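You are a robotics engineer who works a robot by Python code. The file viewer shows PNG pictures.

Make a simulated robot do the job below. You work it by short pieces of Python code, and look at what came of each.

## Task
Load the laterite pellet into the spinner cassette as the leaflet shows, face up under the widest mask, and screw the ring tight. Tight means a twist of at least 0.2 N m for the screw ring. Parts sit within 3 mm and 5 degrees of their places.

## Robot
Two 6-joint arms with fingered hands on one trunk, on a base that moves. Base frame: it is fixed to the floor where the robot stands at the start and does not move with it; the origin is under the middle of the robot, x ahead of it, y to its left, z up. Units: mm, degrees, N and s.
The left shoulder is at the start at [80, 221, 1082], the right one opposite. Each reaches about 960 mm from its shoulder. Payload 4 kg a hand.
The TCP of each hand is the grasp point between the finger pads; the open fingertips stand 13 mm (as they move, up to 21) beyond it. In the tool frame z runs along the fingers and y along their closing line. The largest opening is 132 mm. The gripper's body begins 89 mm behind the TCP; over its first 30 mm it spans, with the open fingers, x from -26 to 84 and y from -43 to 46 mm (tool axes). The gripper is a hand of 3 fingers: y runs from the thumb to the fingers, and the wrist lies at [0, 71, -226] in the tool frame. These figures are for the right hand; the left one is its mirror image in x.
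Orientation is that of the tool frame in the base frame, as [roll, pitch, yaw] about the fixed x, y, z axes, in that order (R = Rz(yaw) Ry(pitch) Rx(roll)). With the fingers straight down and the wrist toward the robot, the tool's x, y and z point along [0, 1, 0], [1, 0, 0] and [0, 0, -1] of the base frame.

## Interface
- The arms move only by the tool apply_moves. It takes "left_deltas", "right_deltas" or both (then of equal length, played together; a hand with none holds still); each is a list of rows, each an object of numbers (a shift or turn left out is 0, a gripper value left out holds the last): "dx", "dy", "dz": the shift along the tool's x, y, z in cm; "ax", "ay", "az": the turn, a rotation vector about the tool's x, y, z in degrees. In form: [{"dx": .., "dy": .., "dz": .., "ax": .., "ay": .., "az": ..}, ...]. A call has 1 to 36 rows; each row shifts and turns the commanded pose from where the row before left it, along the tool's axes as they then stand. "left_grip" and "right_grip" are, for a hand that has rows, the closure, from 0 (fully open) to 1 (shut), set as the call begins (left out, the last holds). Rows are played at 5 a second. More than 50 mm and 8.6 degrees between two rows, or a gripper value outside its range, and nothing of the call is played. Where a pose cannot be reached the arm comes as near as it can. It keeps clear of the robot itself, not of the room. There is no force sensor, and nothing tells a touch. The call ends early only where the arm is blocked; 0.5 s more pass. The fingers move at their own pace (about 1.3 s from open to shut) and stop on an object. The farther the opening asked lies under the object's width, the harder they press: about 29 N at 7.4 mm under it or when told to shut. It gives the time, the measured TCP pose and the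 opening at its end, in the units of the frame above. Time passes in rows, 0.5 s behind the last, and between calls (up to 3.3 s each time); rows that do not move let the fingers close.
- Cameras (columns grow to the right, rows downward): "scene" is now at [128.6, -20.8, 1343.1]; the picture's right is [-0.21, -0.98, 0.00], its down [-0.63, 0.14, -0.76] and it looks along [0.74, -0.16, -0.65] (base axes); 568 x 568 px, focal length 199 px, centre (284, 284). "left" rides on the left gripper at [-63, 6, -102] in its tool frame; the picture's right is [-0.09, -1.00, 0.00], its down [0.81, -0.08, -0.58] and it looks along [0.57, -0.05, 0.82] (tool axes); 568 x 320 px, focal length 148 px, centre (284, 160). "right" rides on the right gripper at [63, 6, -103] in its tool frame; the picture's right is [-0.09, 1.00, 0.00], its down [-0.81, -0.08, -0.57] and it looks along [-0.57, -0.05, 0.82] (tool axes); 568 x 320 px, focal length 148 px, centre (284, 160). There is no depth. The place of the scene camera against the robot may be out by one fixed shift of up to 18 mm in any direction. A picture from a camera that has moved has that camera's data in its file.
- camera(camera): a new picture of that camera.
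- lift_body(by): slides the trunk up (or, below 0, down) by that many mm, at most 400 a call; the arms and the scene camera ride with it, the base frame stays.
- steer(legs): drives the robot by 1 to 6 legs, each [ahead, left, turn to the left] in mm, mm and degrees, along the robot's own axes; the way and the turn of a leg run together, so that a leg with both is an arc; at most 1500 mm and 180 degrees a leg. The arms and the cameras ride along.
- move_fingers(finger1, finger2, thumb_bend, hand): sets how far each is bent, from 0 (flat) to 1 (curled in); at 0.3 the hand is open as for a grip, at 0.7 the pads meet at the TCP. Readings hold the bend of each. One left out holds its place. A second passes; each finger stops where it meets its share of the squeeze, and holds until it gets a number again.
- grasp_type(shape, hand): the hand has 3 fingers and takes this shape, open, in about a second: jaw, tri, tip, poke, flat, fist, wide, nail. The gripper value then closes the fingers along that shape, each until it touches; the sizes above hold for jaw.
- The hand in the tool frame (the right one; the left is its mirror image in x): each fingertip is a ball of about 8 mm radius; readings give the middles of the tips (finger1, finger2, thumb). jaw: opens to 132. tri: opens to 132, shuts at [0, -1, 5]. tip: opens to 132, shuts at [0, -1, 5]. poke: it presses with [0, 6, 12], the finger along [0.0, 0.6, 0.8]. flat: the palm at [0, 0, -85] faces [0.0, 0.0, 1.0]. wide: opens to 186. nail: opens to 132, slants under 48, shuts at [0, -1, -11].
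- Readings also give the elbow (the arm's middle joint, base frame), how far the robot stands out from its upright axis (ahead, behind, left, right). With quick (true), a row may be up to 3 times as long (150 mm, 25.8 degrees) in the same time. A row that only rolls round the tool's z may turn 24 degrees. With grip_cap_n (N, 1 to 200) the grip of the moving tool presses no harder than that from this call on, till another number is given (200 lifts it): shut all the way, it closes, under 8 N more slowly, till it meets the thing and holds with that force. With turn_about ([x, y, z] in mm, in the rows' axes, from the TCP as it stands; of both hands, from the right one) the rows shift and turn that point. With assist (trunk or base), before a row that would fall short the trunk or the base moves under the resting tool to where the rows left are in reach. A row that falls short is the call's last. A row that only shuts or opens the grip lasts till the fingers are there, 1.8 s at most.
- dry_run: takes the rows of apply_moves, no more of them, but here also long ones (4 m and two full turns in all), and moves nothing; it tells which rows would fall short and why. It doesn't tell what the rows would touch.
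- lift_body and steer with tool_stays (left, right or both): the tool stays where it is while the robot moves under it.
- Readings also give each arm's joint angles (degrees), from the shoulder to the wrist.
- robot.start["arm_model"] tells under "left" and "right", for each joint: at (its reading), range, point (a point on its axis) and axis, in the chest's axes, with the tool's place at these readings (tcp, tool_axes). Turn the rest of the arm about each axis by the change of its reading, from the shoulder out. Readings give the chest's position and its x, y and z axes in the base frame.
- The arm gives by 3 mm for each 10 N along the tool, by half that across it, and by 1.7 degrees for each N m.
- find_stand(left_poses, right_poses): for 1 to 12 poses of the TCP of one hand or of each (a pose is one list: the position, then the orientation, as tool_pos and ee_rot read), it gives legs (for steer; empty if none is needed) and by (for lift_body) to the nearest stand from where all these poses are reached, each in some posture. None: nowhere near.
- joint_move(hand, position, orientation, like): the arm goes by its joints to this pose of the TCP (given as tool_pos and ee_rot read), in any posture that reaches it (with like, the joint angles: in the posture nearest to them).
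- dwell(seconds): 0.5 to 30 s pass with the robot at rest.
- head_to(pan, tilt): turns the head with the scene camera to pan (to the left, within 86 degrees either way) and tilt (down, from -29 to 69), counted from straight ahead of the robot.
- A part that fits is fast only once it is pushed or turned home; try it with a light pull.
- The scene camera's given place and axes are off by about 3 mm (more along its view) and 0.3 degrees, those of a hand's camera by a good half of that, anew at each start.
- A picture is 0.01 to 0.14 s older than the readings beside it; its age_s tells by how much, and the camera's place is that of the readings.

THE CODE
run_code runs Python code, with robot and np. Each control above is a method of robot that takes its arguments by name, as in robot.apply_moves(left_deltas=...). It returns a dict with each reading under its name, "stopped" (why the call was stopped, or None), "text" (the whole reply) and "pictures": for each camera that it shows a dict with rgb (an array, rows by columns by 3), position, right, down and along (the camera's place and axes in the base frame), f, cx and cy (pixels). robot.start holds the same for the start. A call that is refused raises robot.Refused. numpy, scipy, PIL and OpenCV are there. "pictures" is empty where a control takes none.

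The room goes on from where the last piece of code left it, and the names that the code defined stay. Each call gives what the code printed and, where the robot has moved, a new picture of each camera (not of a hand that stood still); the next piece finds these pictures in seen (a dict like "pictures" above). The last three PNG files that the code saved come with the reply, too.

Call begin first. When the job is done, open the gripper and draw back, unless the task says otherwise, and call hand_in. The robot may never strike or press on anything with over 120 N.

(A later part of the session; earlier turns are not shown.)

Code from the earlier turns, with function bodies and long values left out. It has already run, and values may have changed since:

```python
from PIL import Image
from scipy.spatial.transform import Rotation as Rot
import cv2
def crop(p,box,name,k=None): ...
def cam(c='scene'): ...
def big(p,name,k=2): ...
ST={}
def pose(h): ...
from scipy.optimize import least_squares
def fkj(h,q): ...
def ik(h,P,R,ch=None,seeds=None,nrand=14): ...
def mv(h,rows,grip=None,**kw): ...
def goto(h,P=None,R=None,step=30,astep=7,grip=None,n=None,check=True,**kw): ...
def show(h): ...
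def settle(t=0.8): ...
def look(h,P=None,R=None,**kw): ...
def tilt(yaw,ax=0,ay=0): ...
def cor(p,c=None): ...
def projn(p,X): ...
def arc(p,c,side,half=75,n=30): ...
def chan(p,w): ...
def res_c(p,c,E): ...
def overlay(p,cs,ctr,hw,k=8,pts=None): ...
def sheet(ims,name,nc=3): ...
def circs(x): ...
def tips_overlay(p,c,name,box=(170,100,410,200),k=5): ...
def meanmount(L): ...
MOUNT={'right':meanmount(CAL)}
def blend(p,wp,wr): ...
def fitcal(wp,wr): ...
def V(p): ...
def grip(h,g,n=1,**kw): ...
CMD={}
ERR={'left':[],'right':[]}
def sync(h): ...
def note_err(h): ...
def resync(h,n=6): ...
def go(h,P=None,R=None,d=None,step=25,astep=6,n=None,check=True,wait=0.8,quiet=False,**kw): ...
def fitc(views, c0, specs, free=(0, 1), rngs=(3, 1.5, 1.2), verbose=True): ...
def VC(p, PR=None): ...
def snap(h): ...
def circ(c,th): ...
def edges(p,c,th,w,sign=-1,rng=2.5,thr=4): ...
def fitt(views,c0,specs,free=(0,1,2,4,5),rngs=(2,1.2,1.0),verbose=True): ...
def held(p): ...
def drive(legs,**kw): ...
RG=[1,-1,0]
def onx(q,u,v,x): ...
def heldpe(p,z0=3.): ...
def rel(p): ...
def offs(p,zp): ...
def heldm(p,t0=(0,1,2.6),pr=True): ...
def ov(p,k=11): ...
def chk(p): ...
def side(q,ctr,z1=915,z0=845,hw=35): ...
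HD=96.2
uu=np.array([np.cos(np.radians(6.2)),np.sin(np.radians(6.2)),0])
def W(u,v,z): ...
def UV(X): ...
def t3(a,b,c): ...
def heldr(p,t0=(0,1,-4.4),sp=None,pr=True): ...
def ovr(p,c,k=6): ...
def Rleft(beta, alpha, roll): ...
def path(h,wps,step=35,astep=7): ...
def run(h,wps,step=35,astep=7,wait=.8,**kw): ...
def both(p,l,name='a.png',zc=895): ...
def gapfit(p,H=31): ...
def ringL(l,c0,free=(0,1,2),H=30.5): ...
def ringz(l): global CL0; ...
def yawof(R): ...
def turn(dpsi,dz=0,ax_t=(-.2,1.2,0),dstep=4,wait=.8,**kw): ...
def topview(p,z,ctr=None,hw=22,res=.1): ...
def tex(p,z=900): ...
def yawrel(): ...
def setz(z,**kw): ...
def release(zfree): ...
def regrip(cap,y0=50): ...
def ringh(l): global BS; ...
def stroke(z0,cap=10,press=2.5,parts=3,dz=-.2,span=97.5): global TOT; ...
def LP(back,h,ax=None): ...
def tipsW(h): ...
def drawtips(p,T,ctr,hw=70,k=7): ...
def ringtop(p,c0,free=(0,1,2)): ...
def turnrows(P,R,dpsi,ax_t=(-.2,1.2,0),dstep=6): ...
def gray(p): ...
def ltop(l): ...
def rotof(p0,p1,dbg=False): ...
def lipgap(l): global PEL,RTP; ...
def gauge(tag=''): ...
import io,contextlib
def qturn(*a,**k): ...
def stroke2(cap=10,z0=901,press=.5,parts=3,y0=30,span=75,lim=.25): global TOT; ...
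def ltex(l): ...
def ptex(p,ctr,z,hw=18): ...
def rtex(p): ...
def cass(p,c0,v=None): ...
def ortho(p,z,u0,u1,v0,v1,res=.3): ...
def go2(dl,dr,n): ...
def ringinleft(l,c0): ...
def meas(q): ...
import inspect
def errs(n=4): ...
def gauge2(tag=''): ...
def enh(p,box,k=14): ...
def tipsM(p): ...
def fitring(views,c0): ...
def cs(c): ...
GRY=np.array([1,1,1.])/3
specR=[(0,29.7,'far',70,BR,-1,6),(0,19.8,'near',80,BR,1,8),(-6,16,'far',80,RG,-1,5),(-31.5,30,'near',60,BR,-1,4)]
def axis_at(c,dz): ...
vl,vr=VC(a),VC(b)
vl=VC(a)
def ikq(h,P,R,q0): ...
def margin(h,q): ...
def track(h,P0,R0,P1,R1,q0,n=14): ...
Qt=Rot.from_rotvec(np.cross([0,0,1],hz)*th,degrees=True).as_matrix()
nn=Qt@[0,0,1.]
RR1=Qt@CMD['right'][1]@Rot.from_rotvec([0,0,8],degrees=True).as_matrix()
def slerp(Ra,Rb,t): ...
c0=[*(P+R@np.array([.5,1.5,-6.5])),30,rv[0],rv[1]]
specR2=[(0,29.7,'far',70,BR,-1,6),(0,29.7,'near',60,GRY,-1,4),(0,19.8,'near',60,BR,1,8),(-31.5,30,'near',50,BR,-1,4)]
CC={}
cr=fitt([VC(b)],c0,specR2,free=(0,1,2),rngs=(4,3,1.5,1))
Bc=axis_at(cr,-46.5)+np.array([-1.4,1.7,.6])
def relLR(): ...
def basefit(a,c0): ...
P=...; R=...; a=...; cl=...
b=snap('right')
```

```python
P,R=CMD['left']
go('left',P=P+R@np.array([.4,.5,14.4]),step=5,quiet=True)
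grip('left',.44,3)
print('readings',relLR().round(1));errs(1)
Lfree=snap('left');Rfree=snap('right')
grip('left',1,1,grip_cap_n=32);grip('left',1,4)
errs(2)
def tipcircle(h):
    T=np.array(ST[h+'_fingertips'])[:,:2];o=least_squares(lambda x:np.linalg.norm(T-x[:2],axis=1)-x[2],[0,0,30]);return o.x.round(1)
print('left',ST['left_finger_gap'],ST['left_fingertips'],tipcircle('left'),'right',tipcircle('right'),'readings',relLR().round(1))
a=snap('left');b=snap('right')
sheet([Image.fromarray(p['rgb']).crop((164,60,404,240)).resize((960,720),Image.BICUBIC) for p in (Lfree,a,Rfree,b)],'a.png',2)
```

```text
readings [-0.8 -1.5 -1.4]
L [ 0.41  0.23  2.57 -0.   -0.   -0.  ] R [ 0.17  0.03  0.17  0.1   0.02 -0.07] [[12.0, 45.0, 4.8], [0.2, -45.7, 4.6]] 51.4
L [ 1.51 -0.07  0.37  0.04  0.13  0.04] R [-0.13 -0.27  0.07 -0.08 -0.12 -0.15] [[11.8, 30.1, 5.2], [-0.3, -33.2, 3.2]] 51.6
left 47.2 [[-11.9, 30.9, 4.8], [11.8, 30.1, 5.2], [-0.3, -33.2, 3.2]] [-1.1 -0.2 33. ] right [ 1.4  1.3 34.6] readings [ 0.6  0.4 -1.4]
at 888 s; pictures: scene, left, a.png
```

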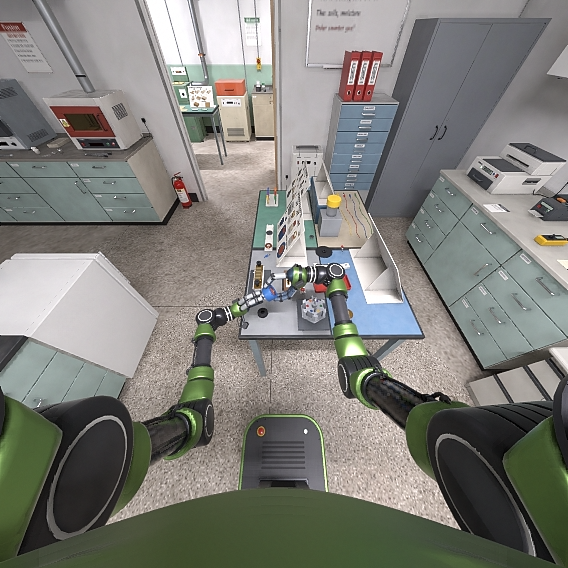

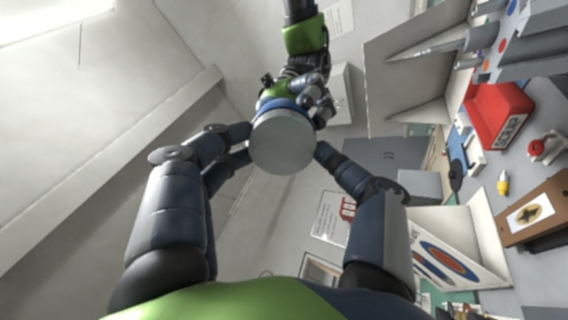

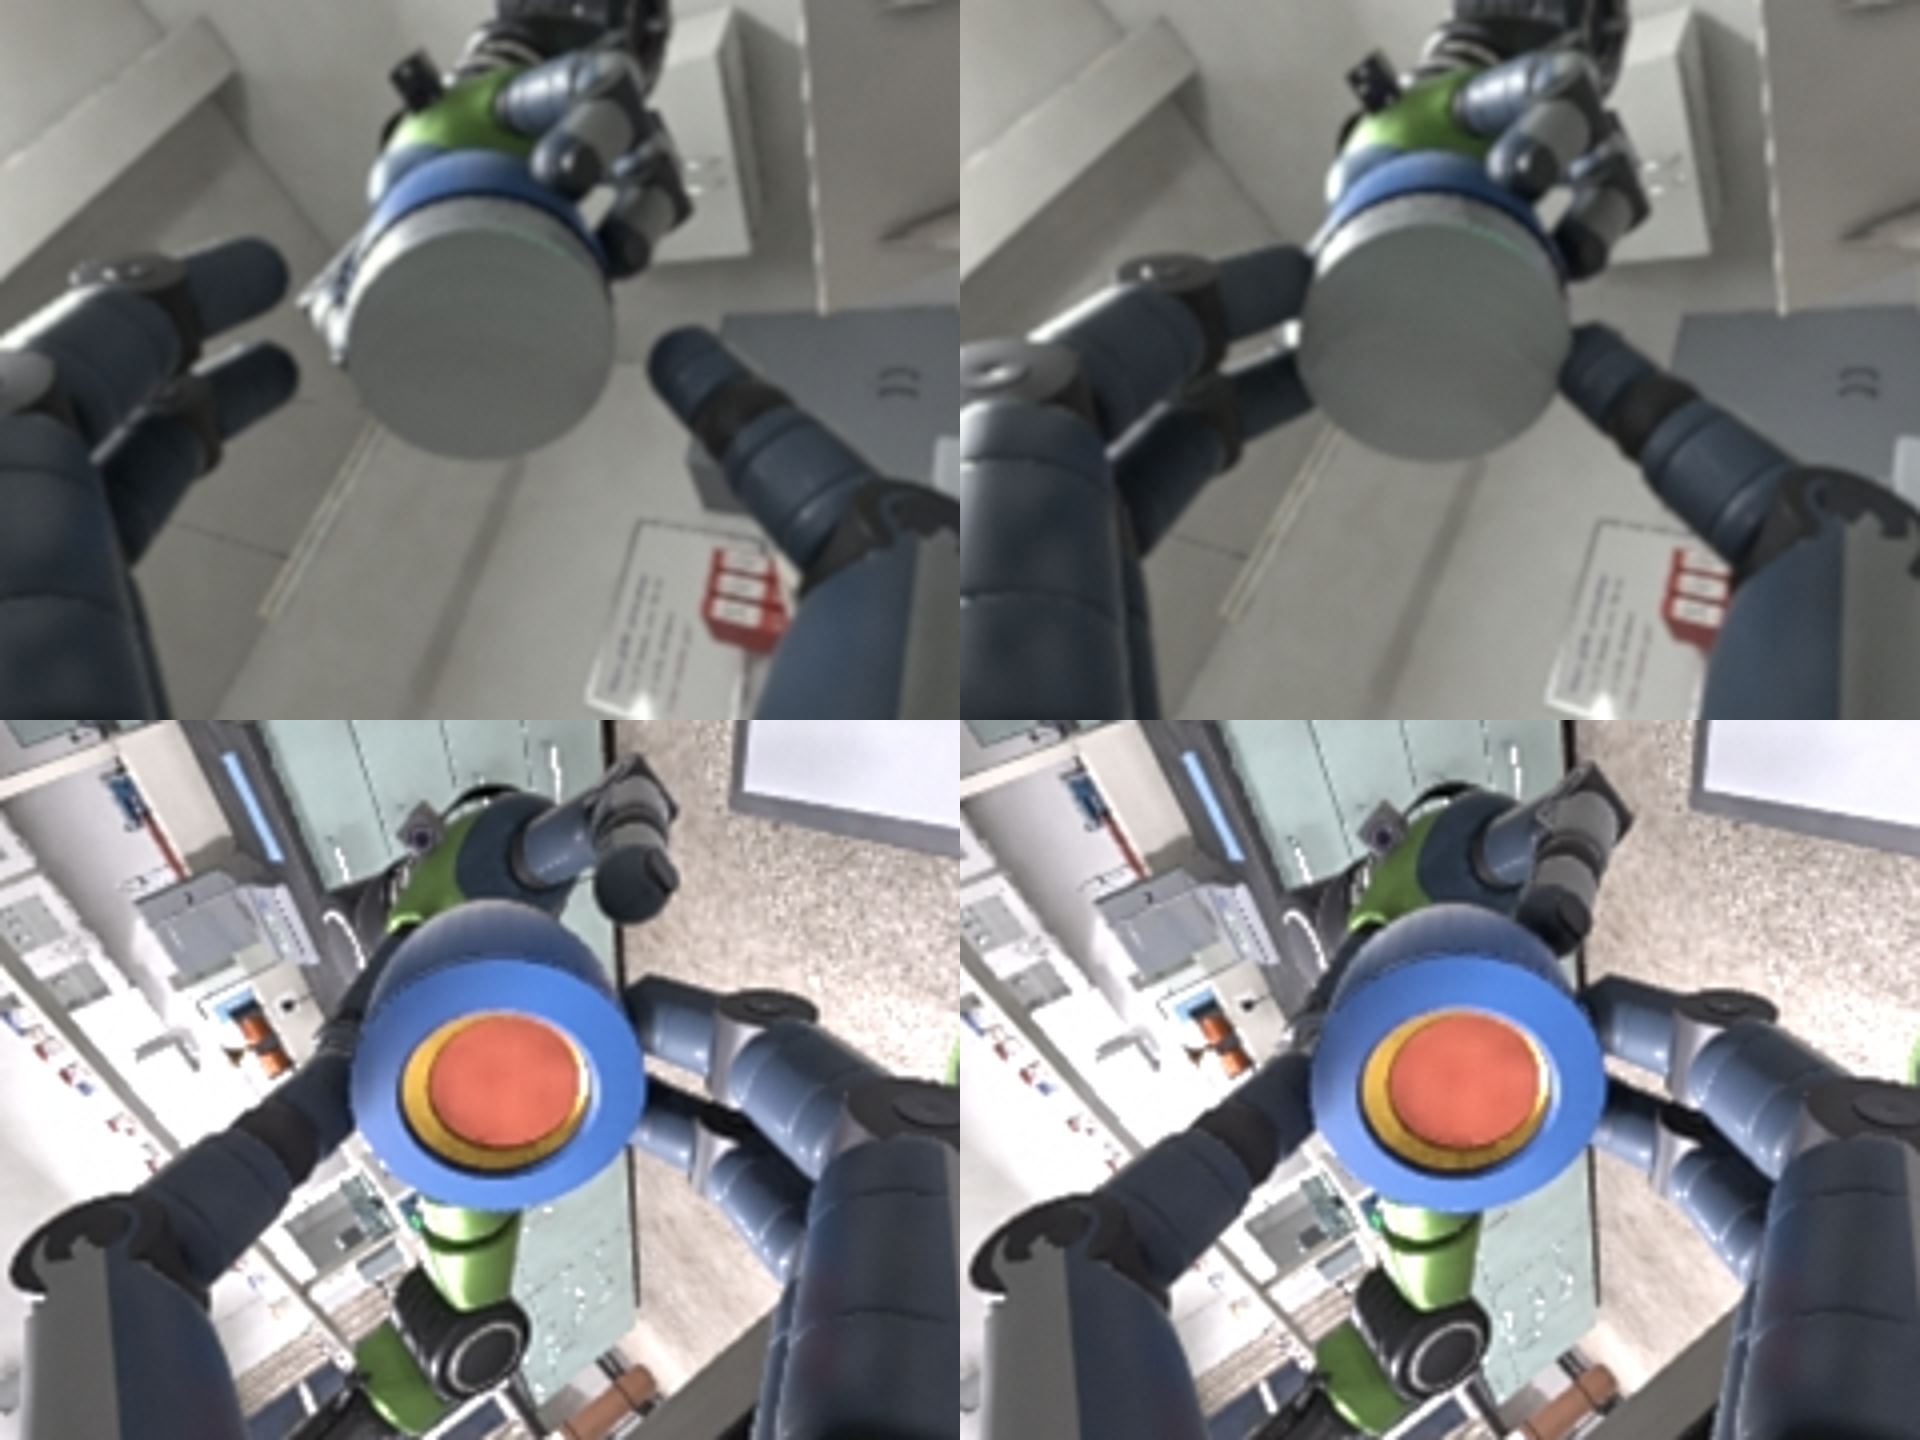

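```python
def rot2(p0,p1,dbg=False):
    # turn of a hand camera against the far room, in tool axes (deg); near things get a shift term
    v=VC(p0);g0,g1=gray(p0),gray(p1)
    m=np.ones((320,568),'u1');m[:8]=0;m[-8:]=0;m[:,:8]=0;m[:,-8:]=0;m[270:,90:480]=0
    m[110:,110:250]=0;m[:185,240:340]=0;m[135:,305:430]=0;m[185:255,305:350]=1
    U,Vv=np.meshgrid(np.arange(568)+.5,np.arange(320)+.5)
    f=cv2.goodFeaturesToTrack(g0,300,.002,4,mask=m)
    f1,st,_=cv2.calcOpticalFlowPyrLK(g0,g1,f,None,winSize=(13,13),maxLevel=1,criteria=(3,40,.005))
    fb,st2,_=cv2.calcOpticalFlowPyrLK(g1,g0,f1,None,winSize=(13,13),maxLevel=1,criteria=(3,40,.005))
    ok=(st[:,0]==1)&(st2[:,0]==1)&(np.linalg.norm(fb-f,axis=2)[:,0]<.15);f=f[ok,0];f1=f1[ok,0]
    def dr(f):
        d=v['along']+((f[:,:1]+.5-284)/148)*v['right']+((f[:,1:]+.5-160)/148)*v['down'];return d/np.linalg.norm(d,axis=1)[:,None]
    d0,d1=dr(f),dr(f1);dist=np.minimum((900-v['position'][2])/np.minimum(d0[:,2],-1e-3),2500)
    def F(x):
        Xp=d0*dist[:,None]-x[3:];Xp/=np.linalg.norm(Xp,axis=1)[:,None]
        return np.r_[((Rot.from_rotvec(x[:3],degrees=True).apply(d1)-Xp)*148).ravel(),x[3:]*.03]
    o=least_squares(F,np.zeros(6),loss='soft_l1',f_scale=.2);o=least_squares(F,o.x,loss='cauchy',f_scale=.15)
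    return o.x[:3]@v['R'],len(f)
def rroll(d,wait=1.0,ax_t=(.6,1.4,0)):
    P,R=CMD['right'];A=P+R@np.array(ax_t);n=int(np.ceil(abs(d)/4));wps=[]
    for i in range(1,n+1):
        R1=R@Rot.from_rotvec([0,0,d*i/n],degrees=True).as_matrix();wps.append((A-R1@np.array(ax_t),R1))
    with contextlib.redirect_stdout(io.StringIO()): run('right',wps,step=50,astep=8.4,wait=wait)
ROLL=0;GL=[];GR=[]
L0=snap('left');R0=snap('right')
def g3():
    l=snap('left');r_,n=rot2(L0,l);l['tw']=r_;note_err('left');note_err('right');GL.append(l);GR.append(snap('right'))
    eL,eR=ERR['left'][-1],ERR['right'][-1];RL_,RR_=CMD['left'][1],CMD['right'][1]
    print('roll %5.1f'%ROLL,'Lcam',r_.round(2),n,'Lread %.2f'%(eL[3:]@RL_)[2],'Rread %.2f'%(eR[3:]@RR_)[2],'Lpos',(eL[:3]@RL_).round(1),'Rpos',(eR[:3]@RL_).round(1),'gaps',ST['left_finger_gap'],ST['right_finger_gap'],'q7',ST['right_joint angles'][6])
    return l
g3()
for i in range(6):
    rroll(2.5);ROLL+=2.5;l=g3()
    if abs(l['tw'][2])>.8: break
sheet([Image.fromarray(p['rgb']).crop((164,60,404,240)).resize((960,720),Image.BICUBIC) for p in (L0,GL[-1],R0,GR[-1])],'a.png',2)
```

```text
roll   0.0 Lcam [ 0. -0. -0.] 300 Lread 0.08 Rread 0.17 Lpos [-0.7 -0.1  1.4] Rpos [-0.1  0.2 -0.2] gaps 47.2 51.6 q7 110.4
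roll   2.5 Lcam [-0.15 -0.09 -0.27] 274 Lread -0.15 Rread -0.37 Lpos [-0.4  0.   1. ] Rpos [-0.5  0.4 -0. ] gaps 47.2 51.6 q7 112.5
roll   5.0 Lcam [-0.18 -0.09 -0.49] 271 Lread -0.50 Rread -0.51 Lpos [-0.4 -0.   0.9] Rpos [-0.9  0.1 -0.2] gaps 46.7 51.7 q7 114.4
roll   7.5 Lcam [-0.23 -0.13 -0.77] 266 Lread -0.69 Rread -0.90 Lpos [-0.7 -0.1  0.8] Rpos [-1.8  0.5 -0.2] gaps 46.7 51.5 q7 116.5
roll  10.0 Lcam [-0.23 -0.08 -1.06] 262 Lread -0.94 Rread -1.13 Lpos [-0.5 -0.1  0.9] Rpos [-1.7 -0.7 -0.3] gaps 46.7 51.5 q7 118.7
at 894 s; pictures: scene, right, a.png
```

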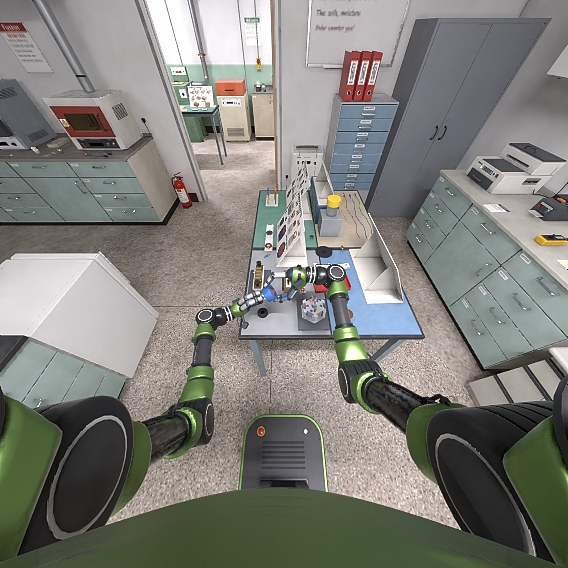

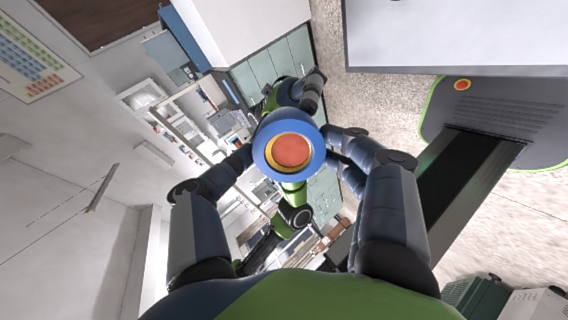

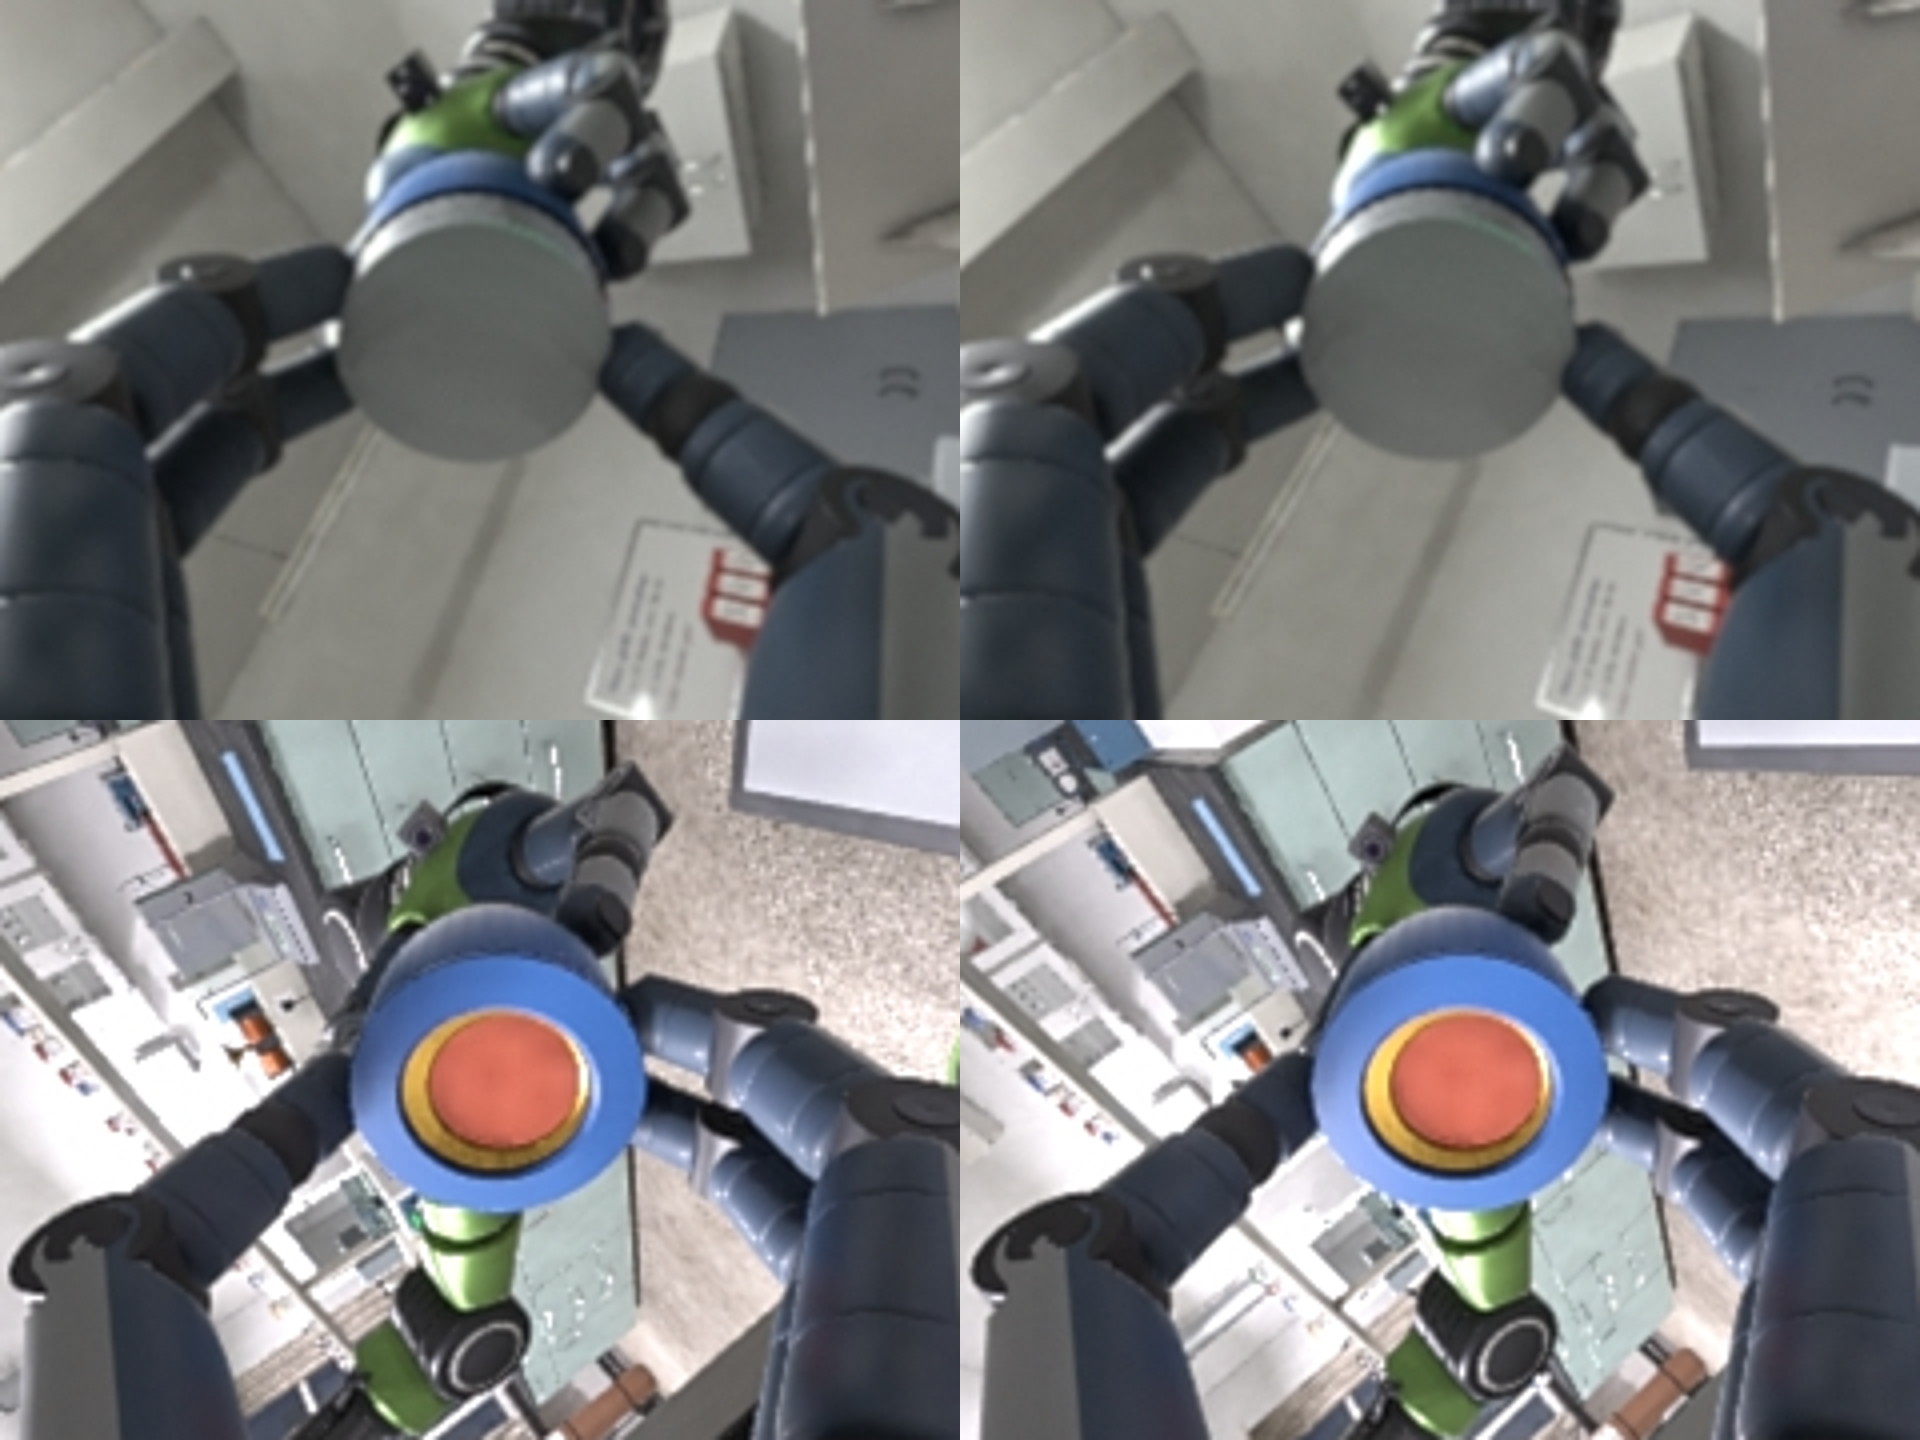

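```python
settle(2);l=g3()
for i in range(7):
    tw=abs(l['tw'][2])
    if tw<.13: break
    d=min(2.0,max(.6,(tw-.06)/.2))
    rroll(-d);ROLL-=d;l=g3()
sheet([Image.fromarray(p['rgb']).crop((246,108,332,190)).resize((86*11,82*11),Image.BICUBIC) for p in (R0,GR[-1])],'a.png',2)
```

```text
roll  10.0 Lcam [-0.23 -0.07 -1.06] 260 Lread -0.94 Rread -1.13 Lpos [-0.4 -0.1  1. ] Rpos [-1.8 -0.8 -0.3] gaps 46.9 51.3 q7 118.7
roll   8.0 Lcam [-0.18 -0.08 -0.72] 266 Lread -0.76 Rread -0.59 Lpos [-0.5 -0.1  0.9] Rpos [-1.8 -0.9 -0.3] gaps 46.9 51.3 q7 117.3
roll   6.0 Lcam [-0.2  -0.1  -0.37] 275 Lread -0.28 Rread -0.47 Lpos [-0.5 -0.   0.9] Rpos [-1.9 -0.6 -0.4] gaps 46.9 51.3 q7 115.6
roll   4.5 Lcam [-0.16 -0.07 -0.14] 277 Lread -0.07 Rread -0.03 Lpos [-0.2 -0.   1. ] Rpos [-1.6 -0.7 -0.4] gaps 46.9 51.3 q7 114.4
roll   3.9 Lcam [-0.19 -0.09 -0.04] 275 Lread -0.02 Rread 0.03 Lpos [-0.3  0.   0.9] Rpos [-1.8 -0.6 -0.3] gaps 46.9 51.3 q7 114.0
at 903 s; pictures: scene, right, a.png
```

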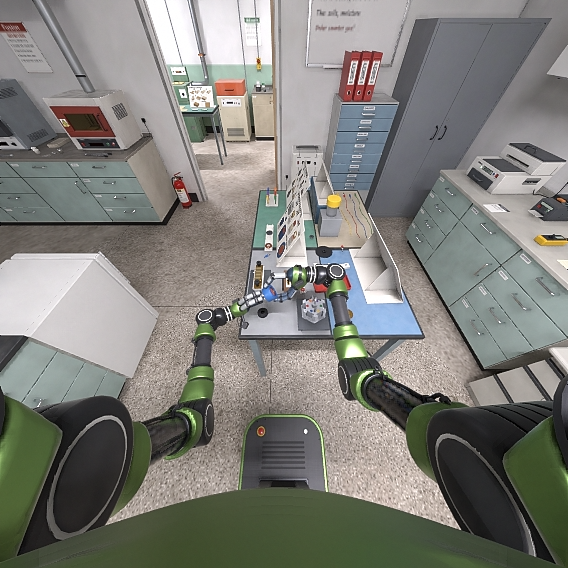

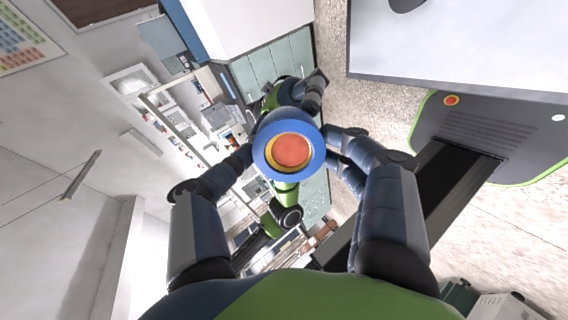

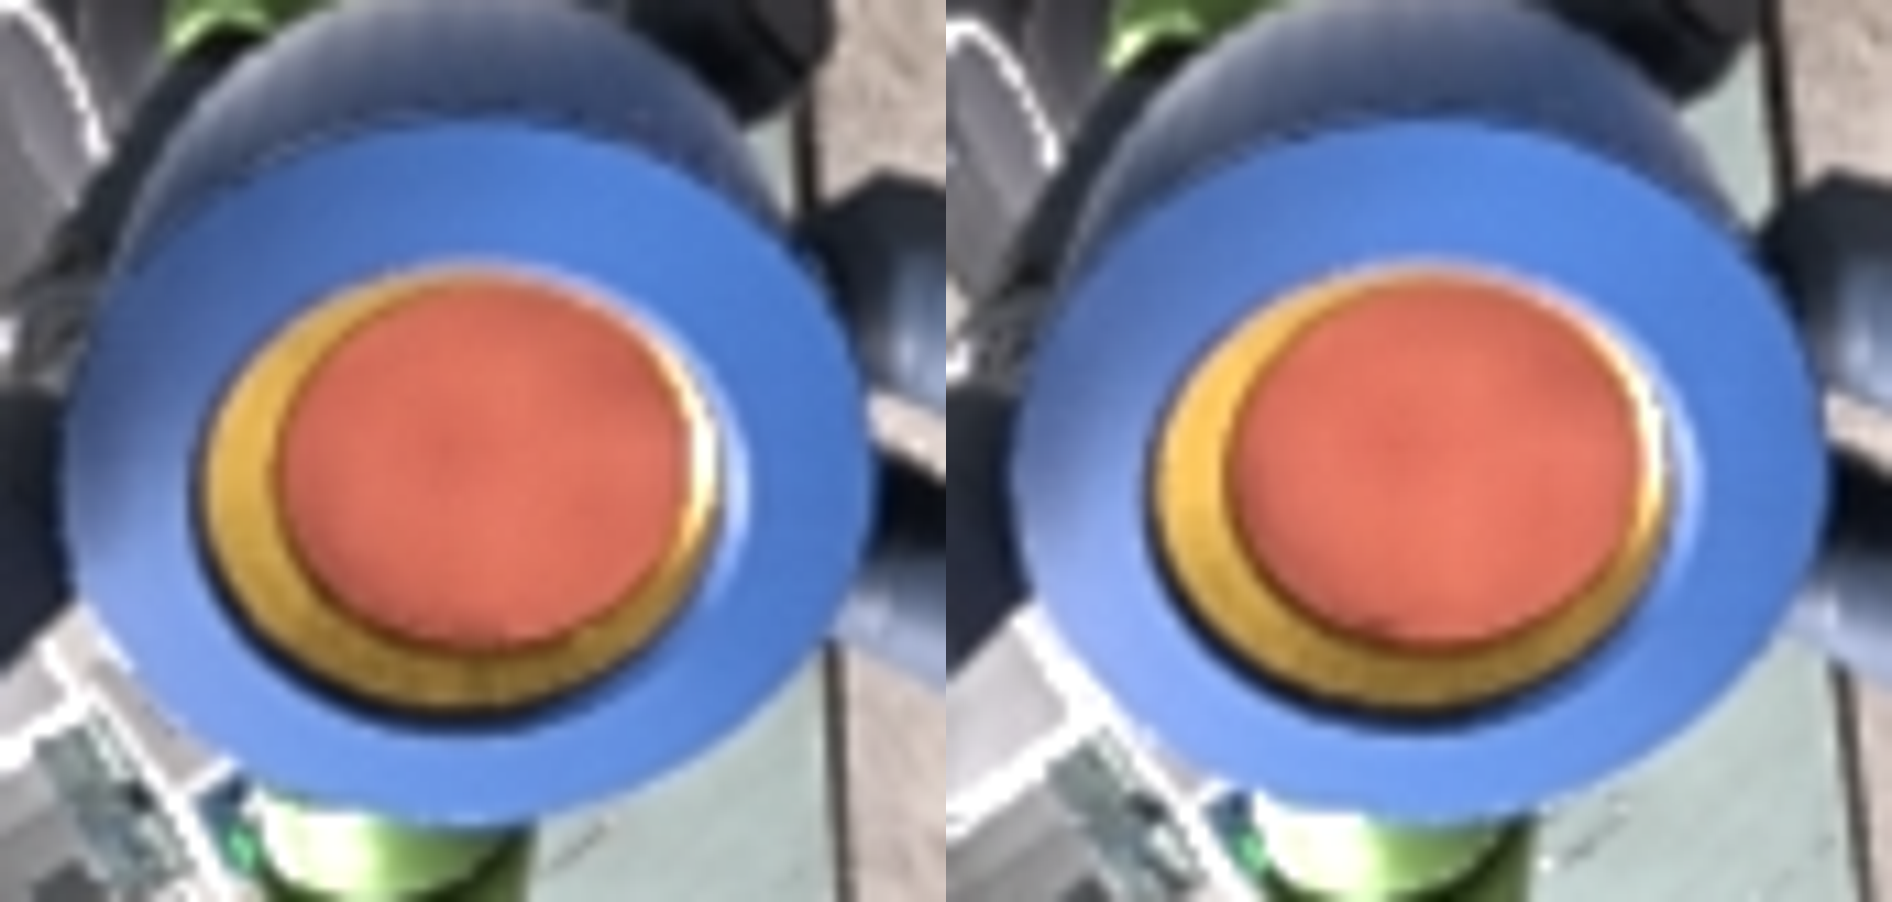

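```python
grip('left',.3,5);settle(.5);print(ST['left_finger_gap'],ST['right_finger_gap'])
assert ST['left_finger_gap']>80
go('left',d=-30*nn,step=10,quiet=True)
go('left',d=-80*nn,step=20)
Rup=tilt(HD+7,0,0)
Rup=Qt.T@RR1@Rot.from_rotvec([0,0,-8],degrees=True).as_matrix();print(Rup.round(3))
go('right',P=W(205,62,1040),R=Rup,step=20,astep=4)
b=snap('right')
cr=fitt([VC(b)],[*(CMD['right'][0]+Rup@[.5,2,-6]),30,0,0],specR2,free=(0,1,2,4,5),rngs=(4,3,1.5,1))
print('ring in tool',((cr[:3]-CMD['right'][0])@Rup).round(1))
go('right',P=[651,-523,935],step=20)
b2=snap('right')
sheet([Image.fromarray(p['rgb']).crop((246,98,332,190)).resize((86*11,92*11),Image.BICUBIC) for p in (b,b2)],'a.png',2)
```

```text
92.3 51.0
left [ 484.1 -581.7 1053.3] err [-1.29  0.79  0.27  0.27 -0.05 -0.17] gap 92.3 q [24.0, 9.0, 0.0, 62.0, 85.0, -84.0, -131.0]
[[-0.228  0.973  0.014]
 [ 0.974  0.228  0.003]
 [-0.     0.014 -1.   ]]
right [ 638.1 -532.2 1040. ] err [ 0.8  -0.08 -1.    0.1   0.02  0.1 ] gap 50.9 q [-19.0, 24.0, 0.0, 88.0, 39.0, -99.0, 112.0]
fit [ 639.46 -530.2  1045.58   30.     -2.26   -0.49] n [30, 16, 14, 30] med 0.2
ring in tool [ 1.7  1.9 -5.6]
right [ 651. -523.  935.] err [ 0.   -0.9  -0.6   0.1   0.02  0.1 ] gap 50.9 q [-17.0, 22.0, 0.0, 72.0, 38.0, -87.0, 100.0]
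at 917 s; pictures: scene, right, left, a.png
```

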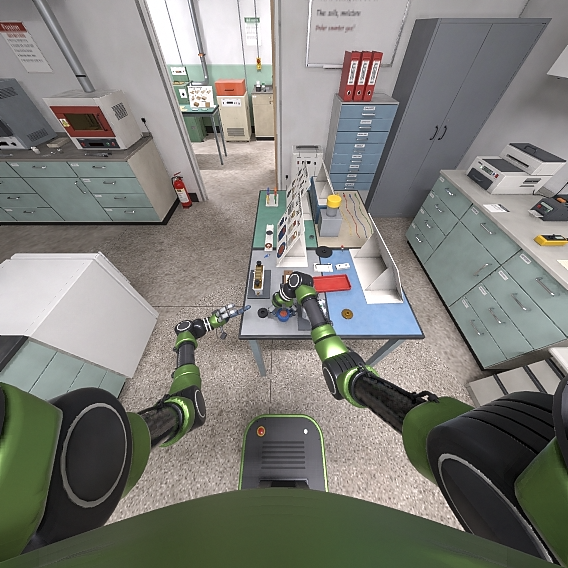

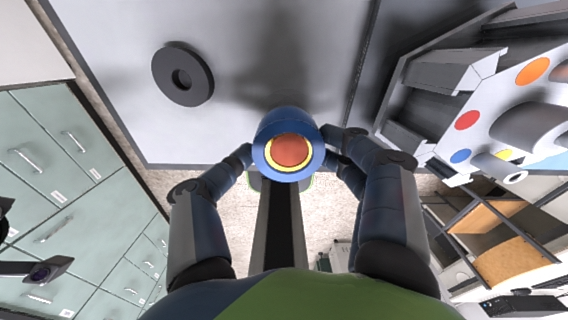

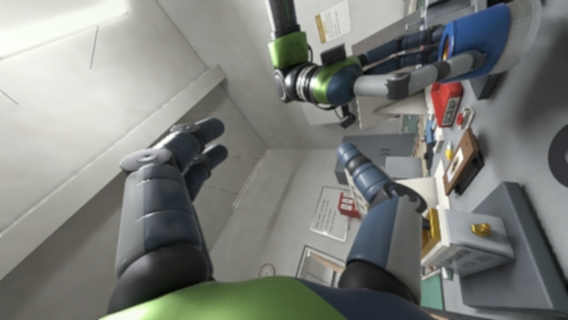

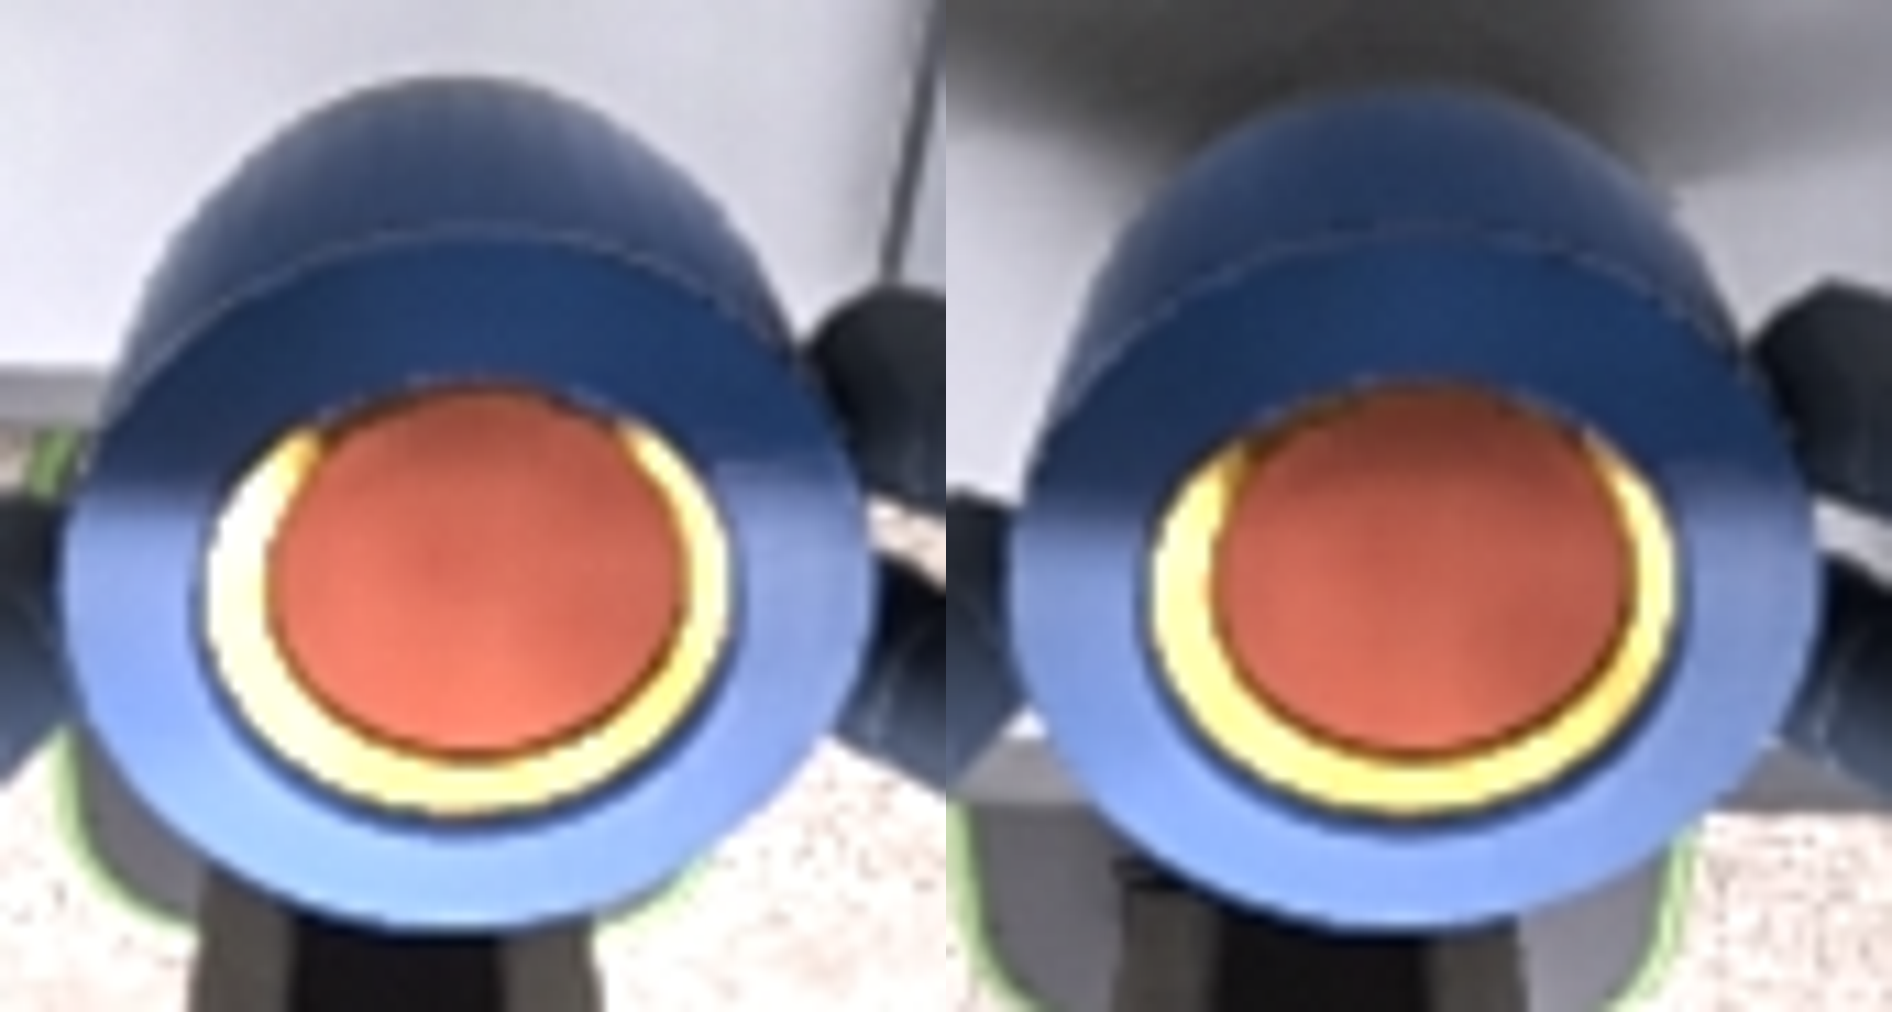

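```python
P,R=CMD['right']
go('right',P=[P[0],P[1],906],step=10,quiet=True)
go('right',P=[P[0],P[1],900.6],step=1.8)
grip('right',.43,4);settle(.6);print(ST['right_finger_gap'])
b=snap('right')
cr=fitt([VC(b)],[P[0],P[1]+2,906.5,30,0,0],specR,free=(0,1,2),rngs=(4,3,1.5,1))
go('right',d=[0,0,35],step=9,quiet=True)
b2=snap('right')
cr2=fitt([VC(b2)],cr,specR,free=(0,1,2),rngs=(4,3,1.5,1))
pm=fitt([VC(b)],cr,[(-6,16,'far',100,RG,-1,5)],free=(0,1),rngs=(3,1.5,1));print('mask window offset',(pm-cr)[:2].round(2))
a=snap('left')
sheet([overlay(VC(b),[],cr[:3]-[0,0,15],68,7),overlay(VC(b2),[],cr[:3]-[0,0,15],68,7)],'a.png',2)
```

```text
right [ 651.  -523.   900.6] err [ 2.2   0.   -0.7   0.1   0.02  0.1 ] gap 50.9 q [-17.0, 23.0, 0.0, 65.0, 39.0, -82.0, 96.0]
74.0
fit [ 652.49 -521.99  906.56   30.      0.      0.  ] n [30, 30, 15, 28] med 0.2
fit [ 653.67 -521.86  905.03   30.      0.      0.  ] n [30, 22, 30, 24] med 0.2
fit [ 653.73 -523.35  906.56   30.      0.      0.  ] n [29] med 0.31
mask window offset [ 1.24 -1.36]
at 925 s; pictures: scene, right, a.png
```

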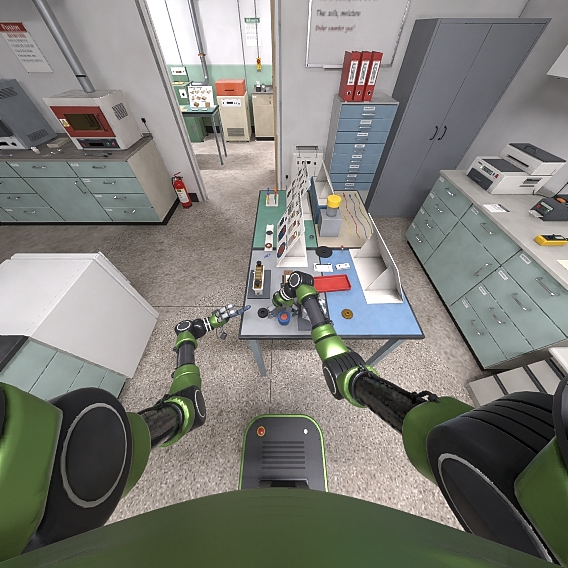

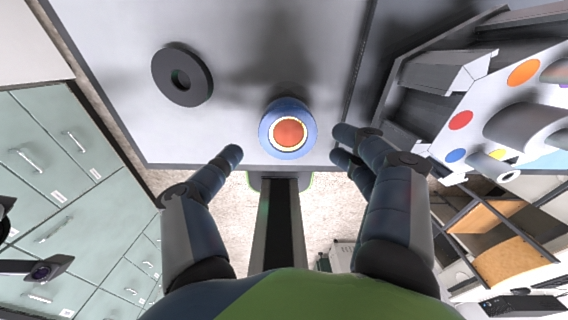

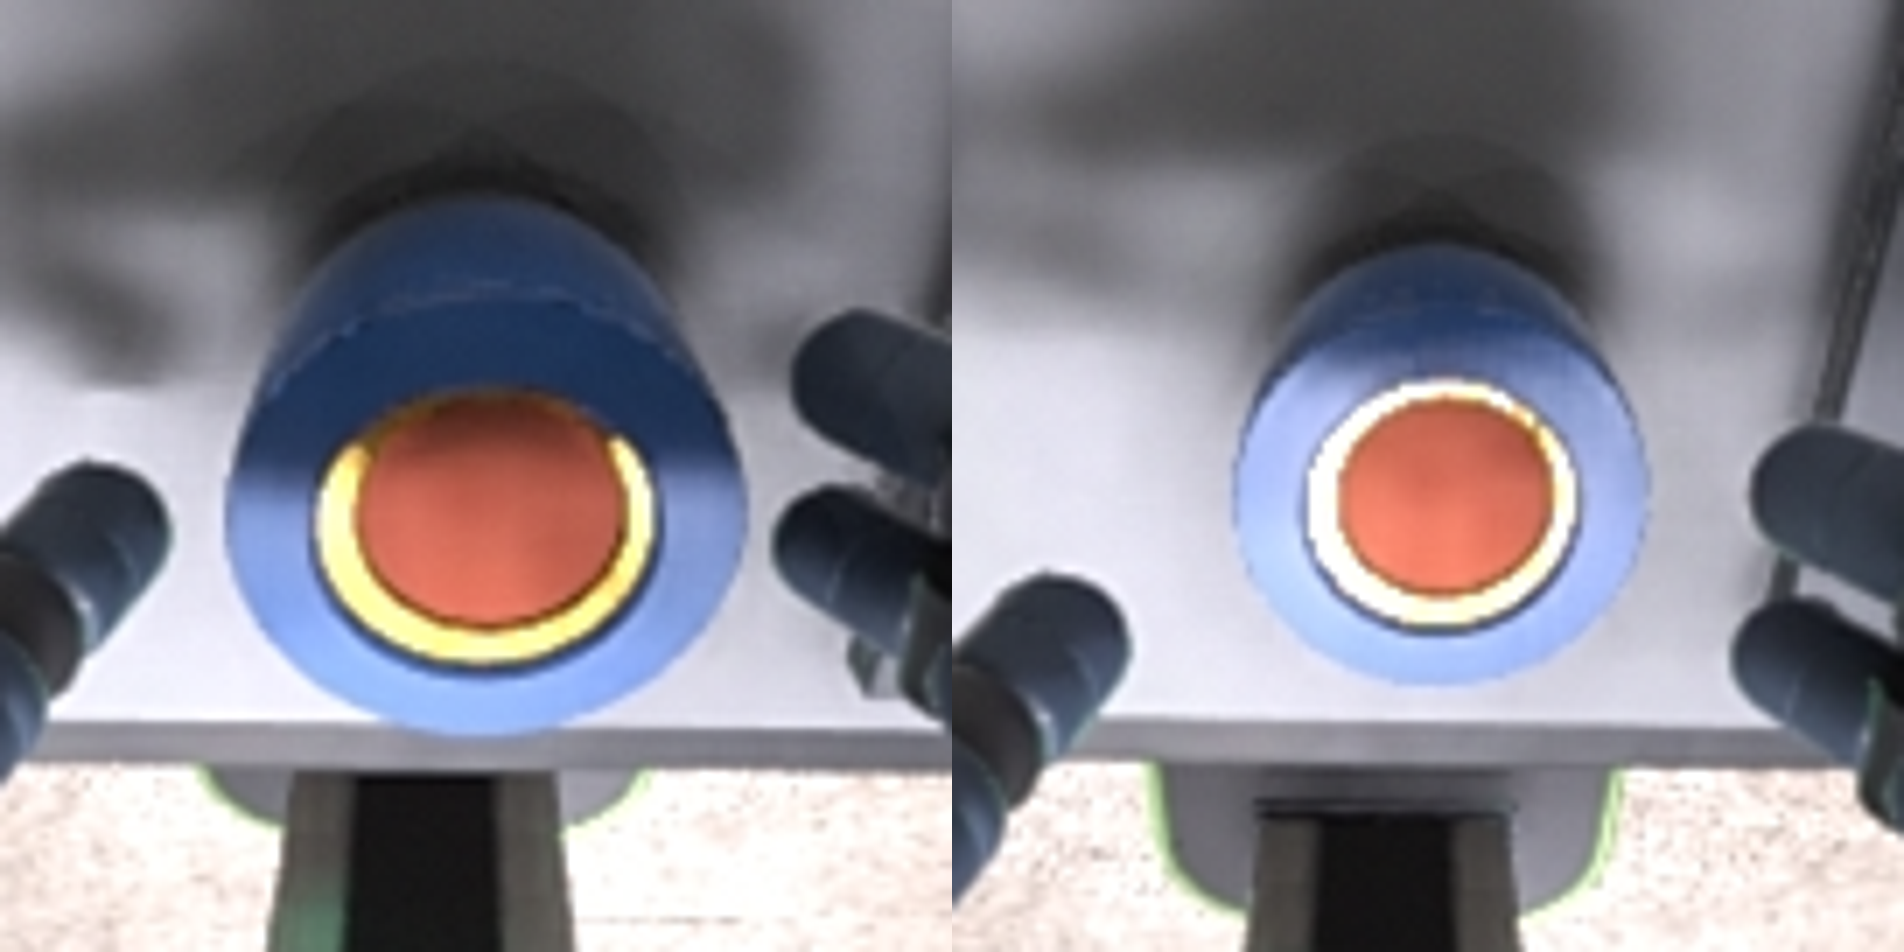

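```python
go('right',P=W(215,45,1060),step=20,quiet=True)
b=snap('right')
go('right',P=W(230,-40,1090),step=20)
grip('right',0,6);grip('left',0,4)
go('left',d=-30*uu+np.array([0,0,30.]),step=20)
b2=snap('right');a=snap('left');s=cam('scene')
print(ST['left_finger_gap'],ST['right_finger_gap'])
big(b,'a.png',3);crop(s,(220,170,440,370),'b.png',6)
```

```text
right [ 674.  -630.9 1090. ] err [ 0.73  0.33 -1.7   0.12 -0.07  0.1 ] gap 74.0 q [-20.0, 12.0, 0.0, 114.0, 41.0, -110.0, 122.0]
left [ 454.3 -584.9 1083.3] err [ 0.34 -0.27  0.77  0.27 -0.05 -0.17] gap 131.9 q [28.0, 9.0, 0.0, 68.0, 84.0, -88.0, -126.0]
131.9 131.2
at 937 s; pictures: scene, right, left, a.png, b.png
```

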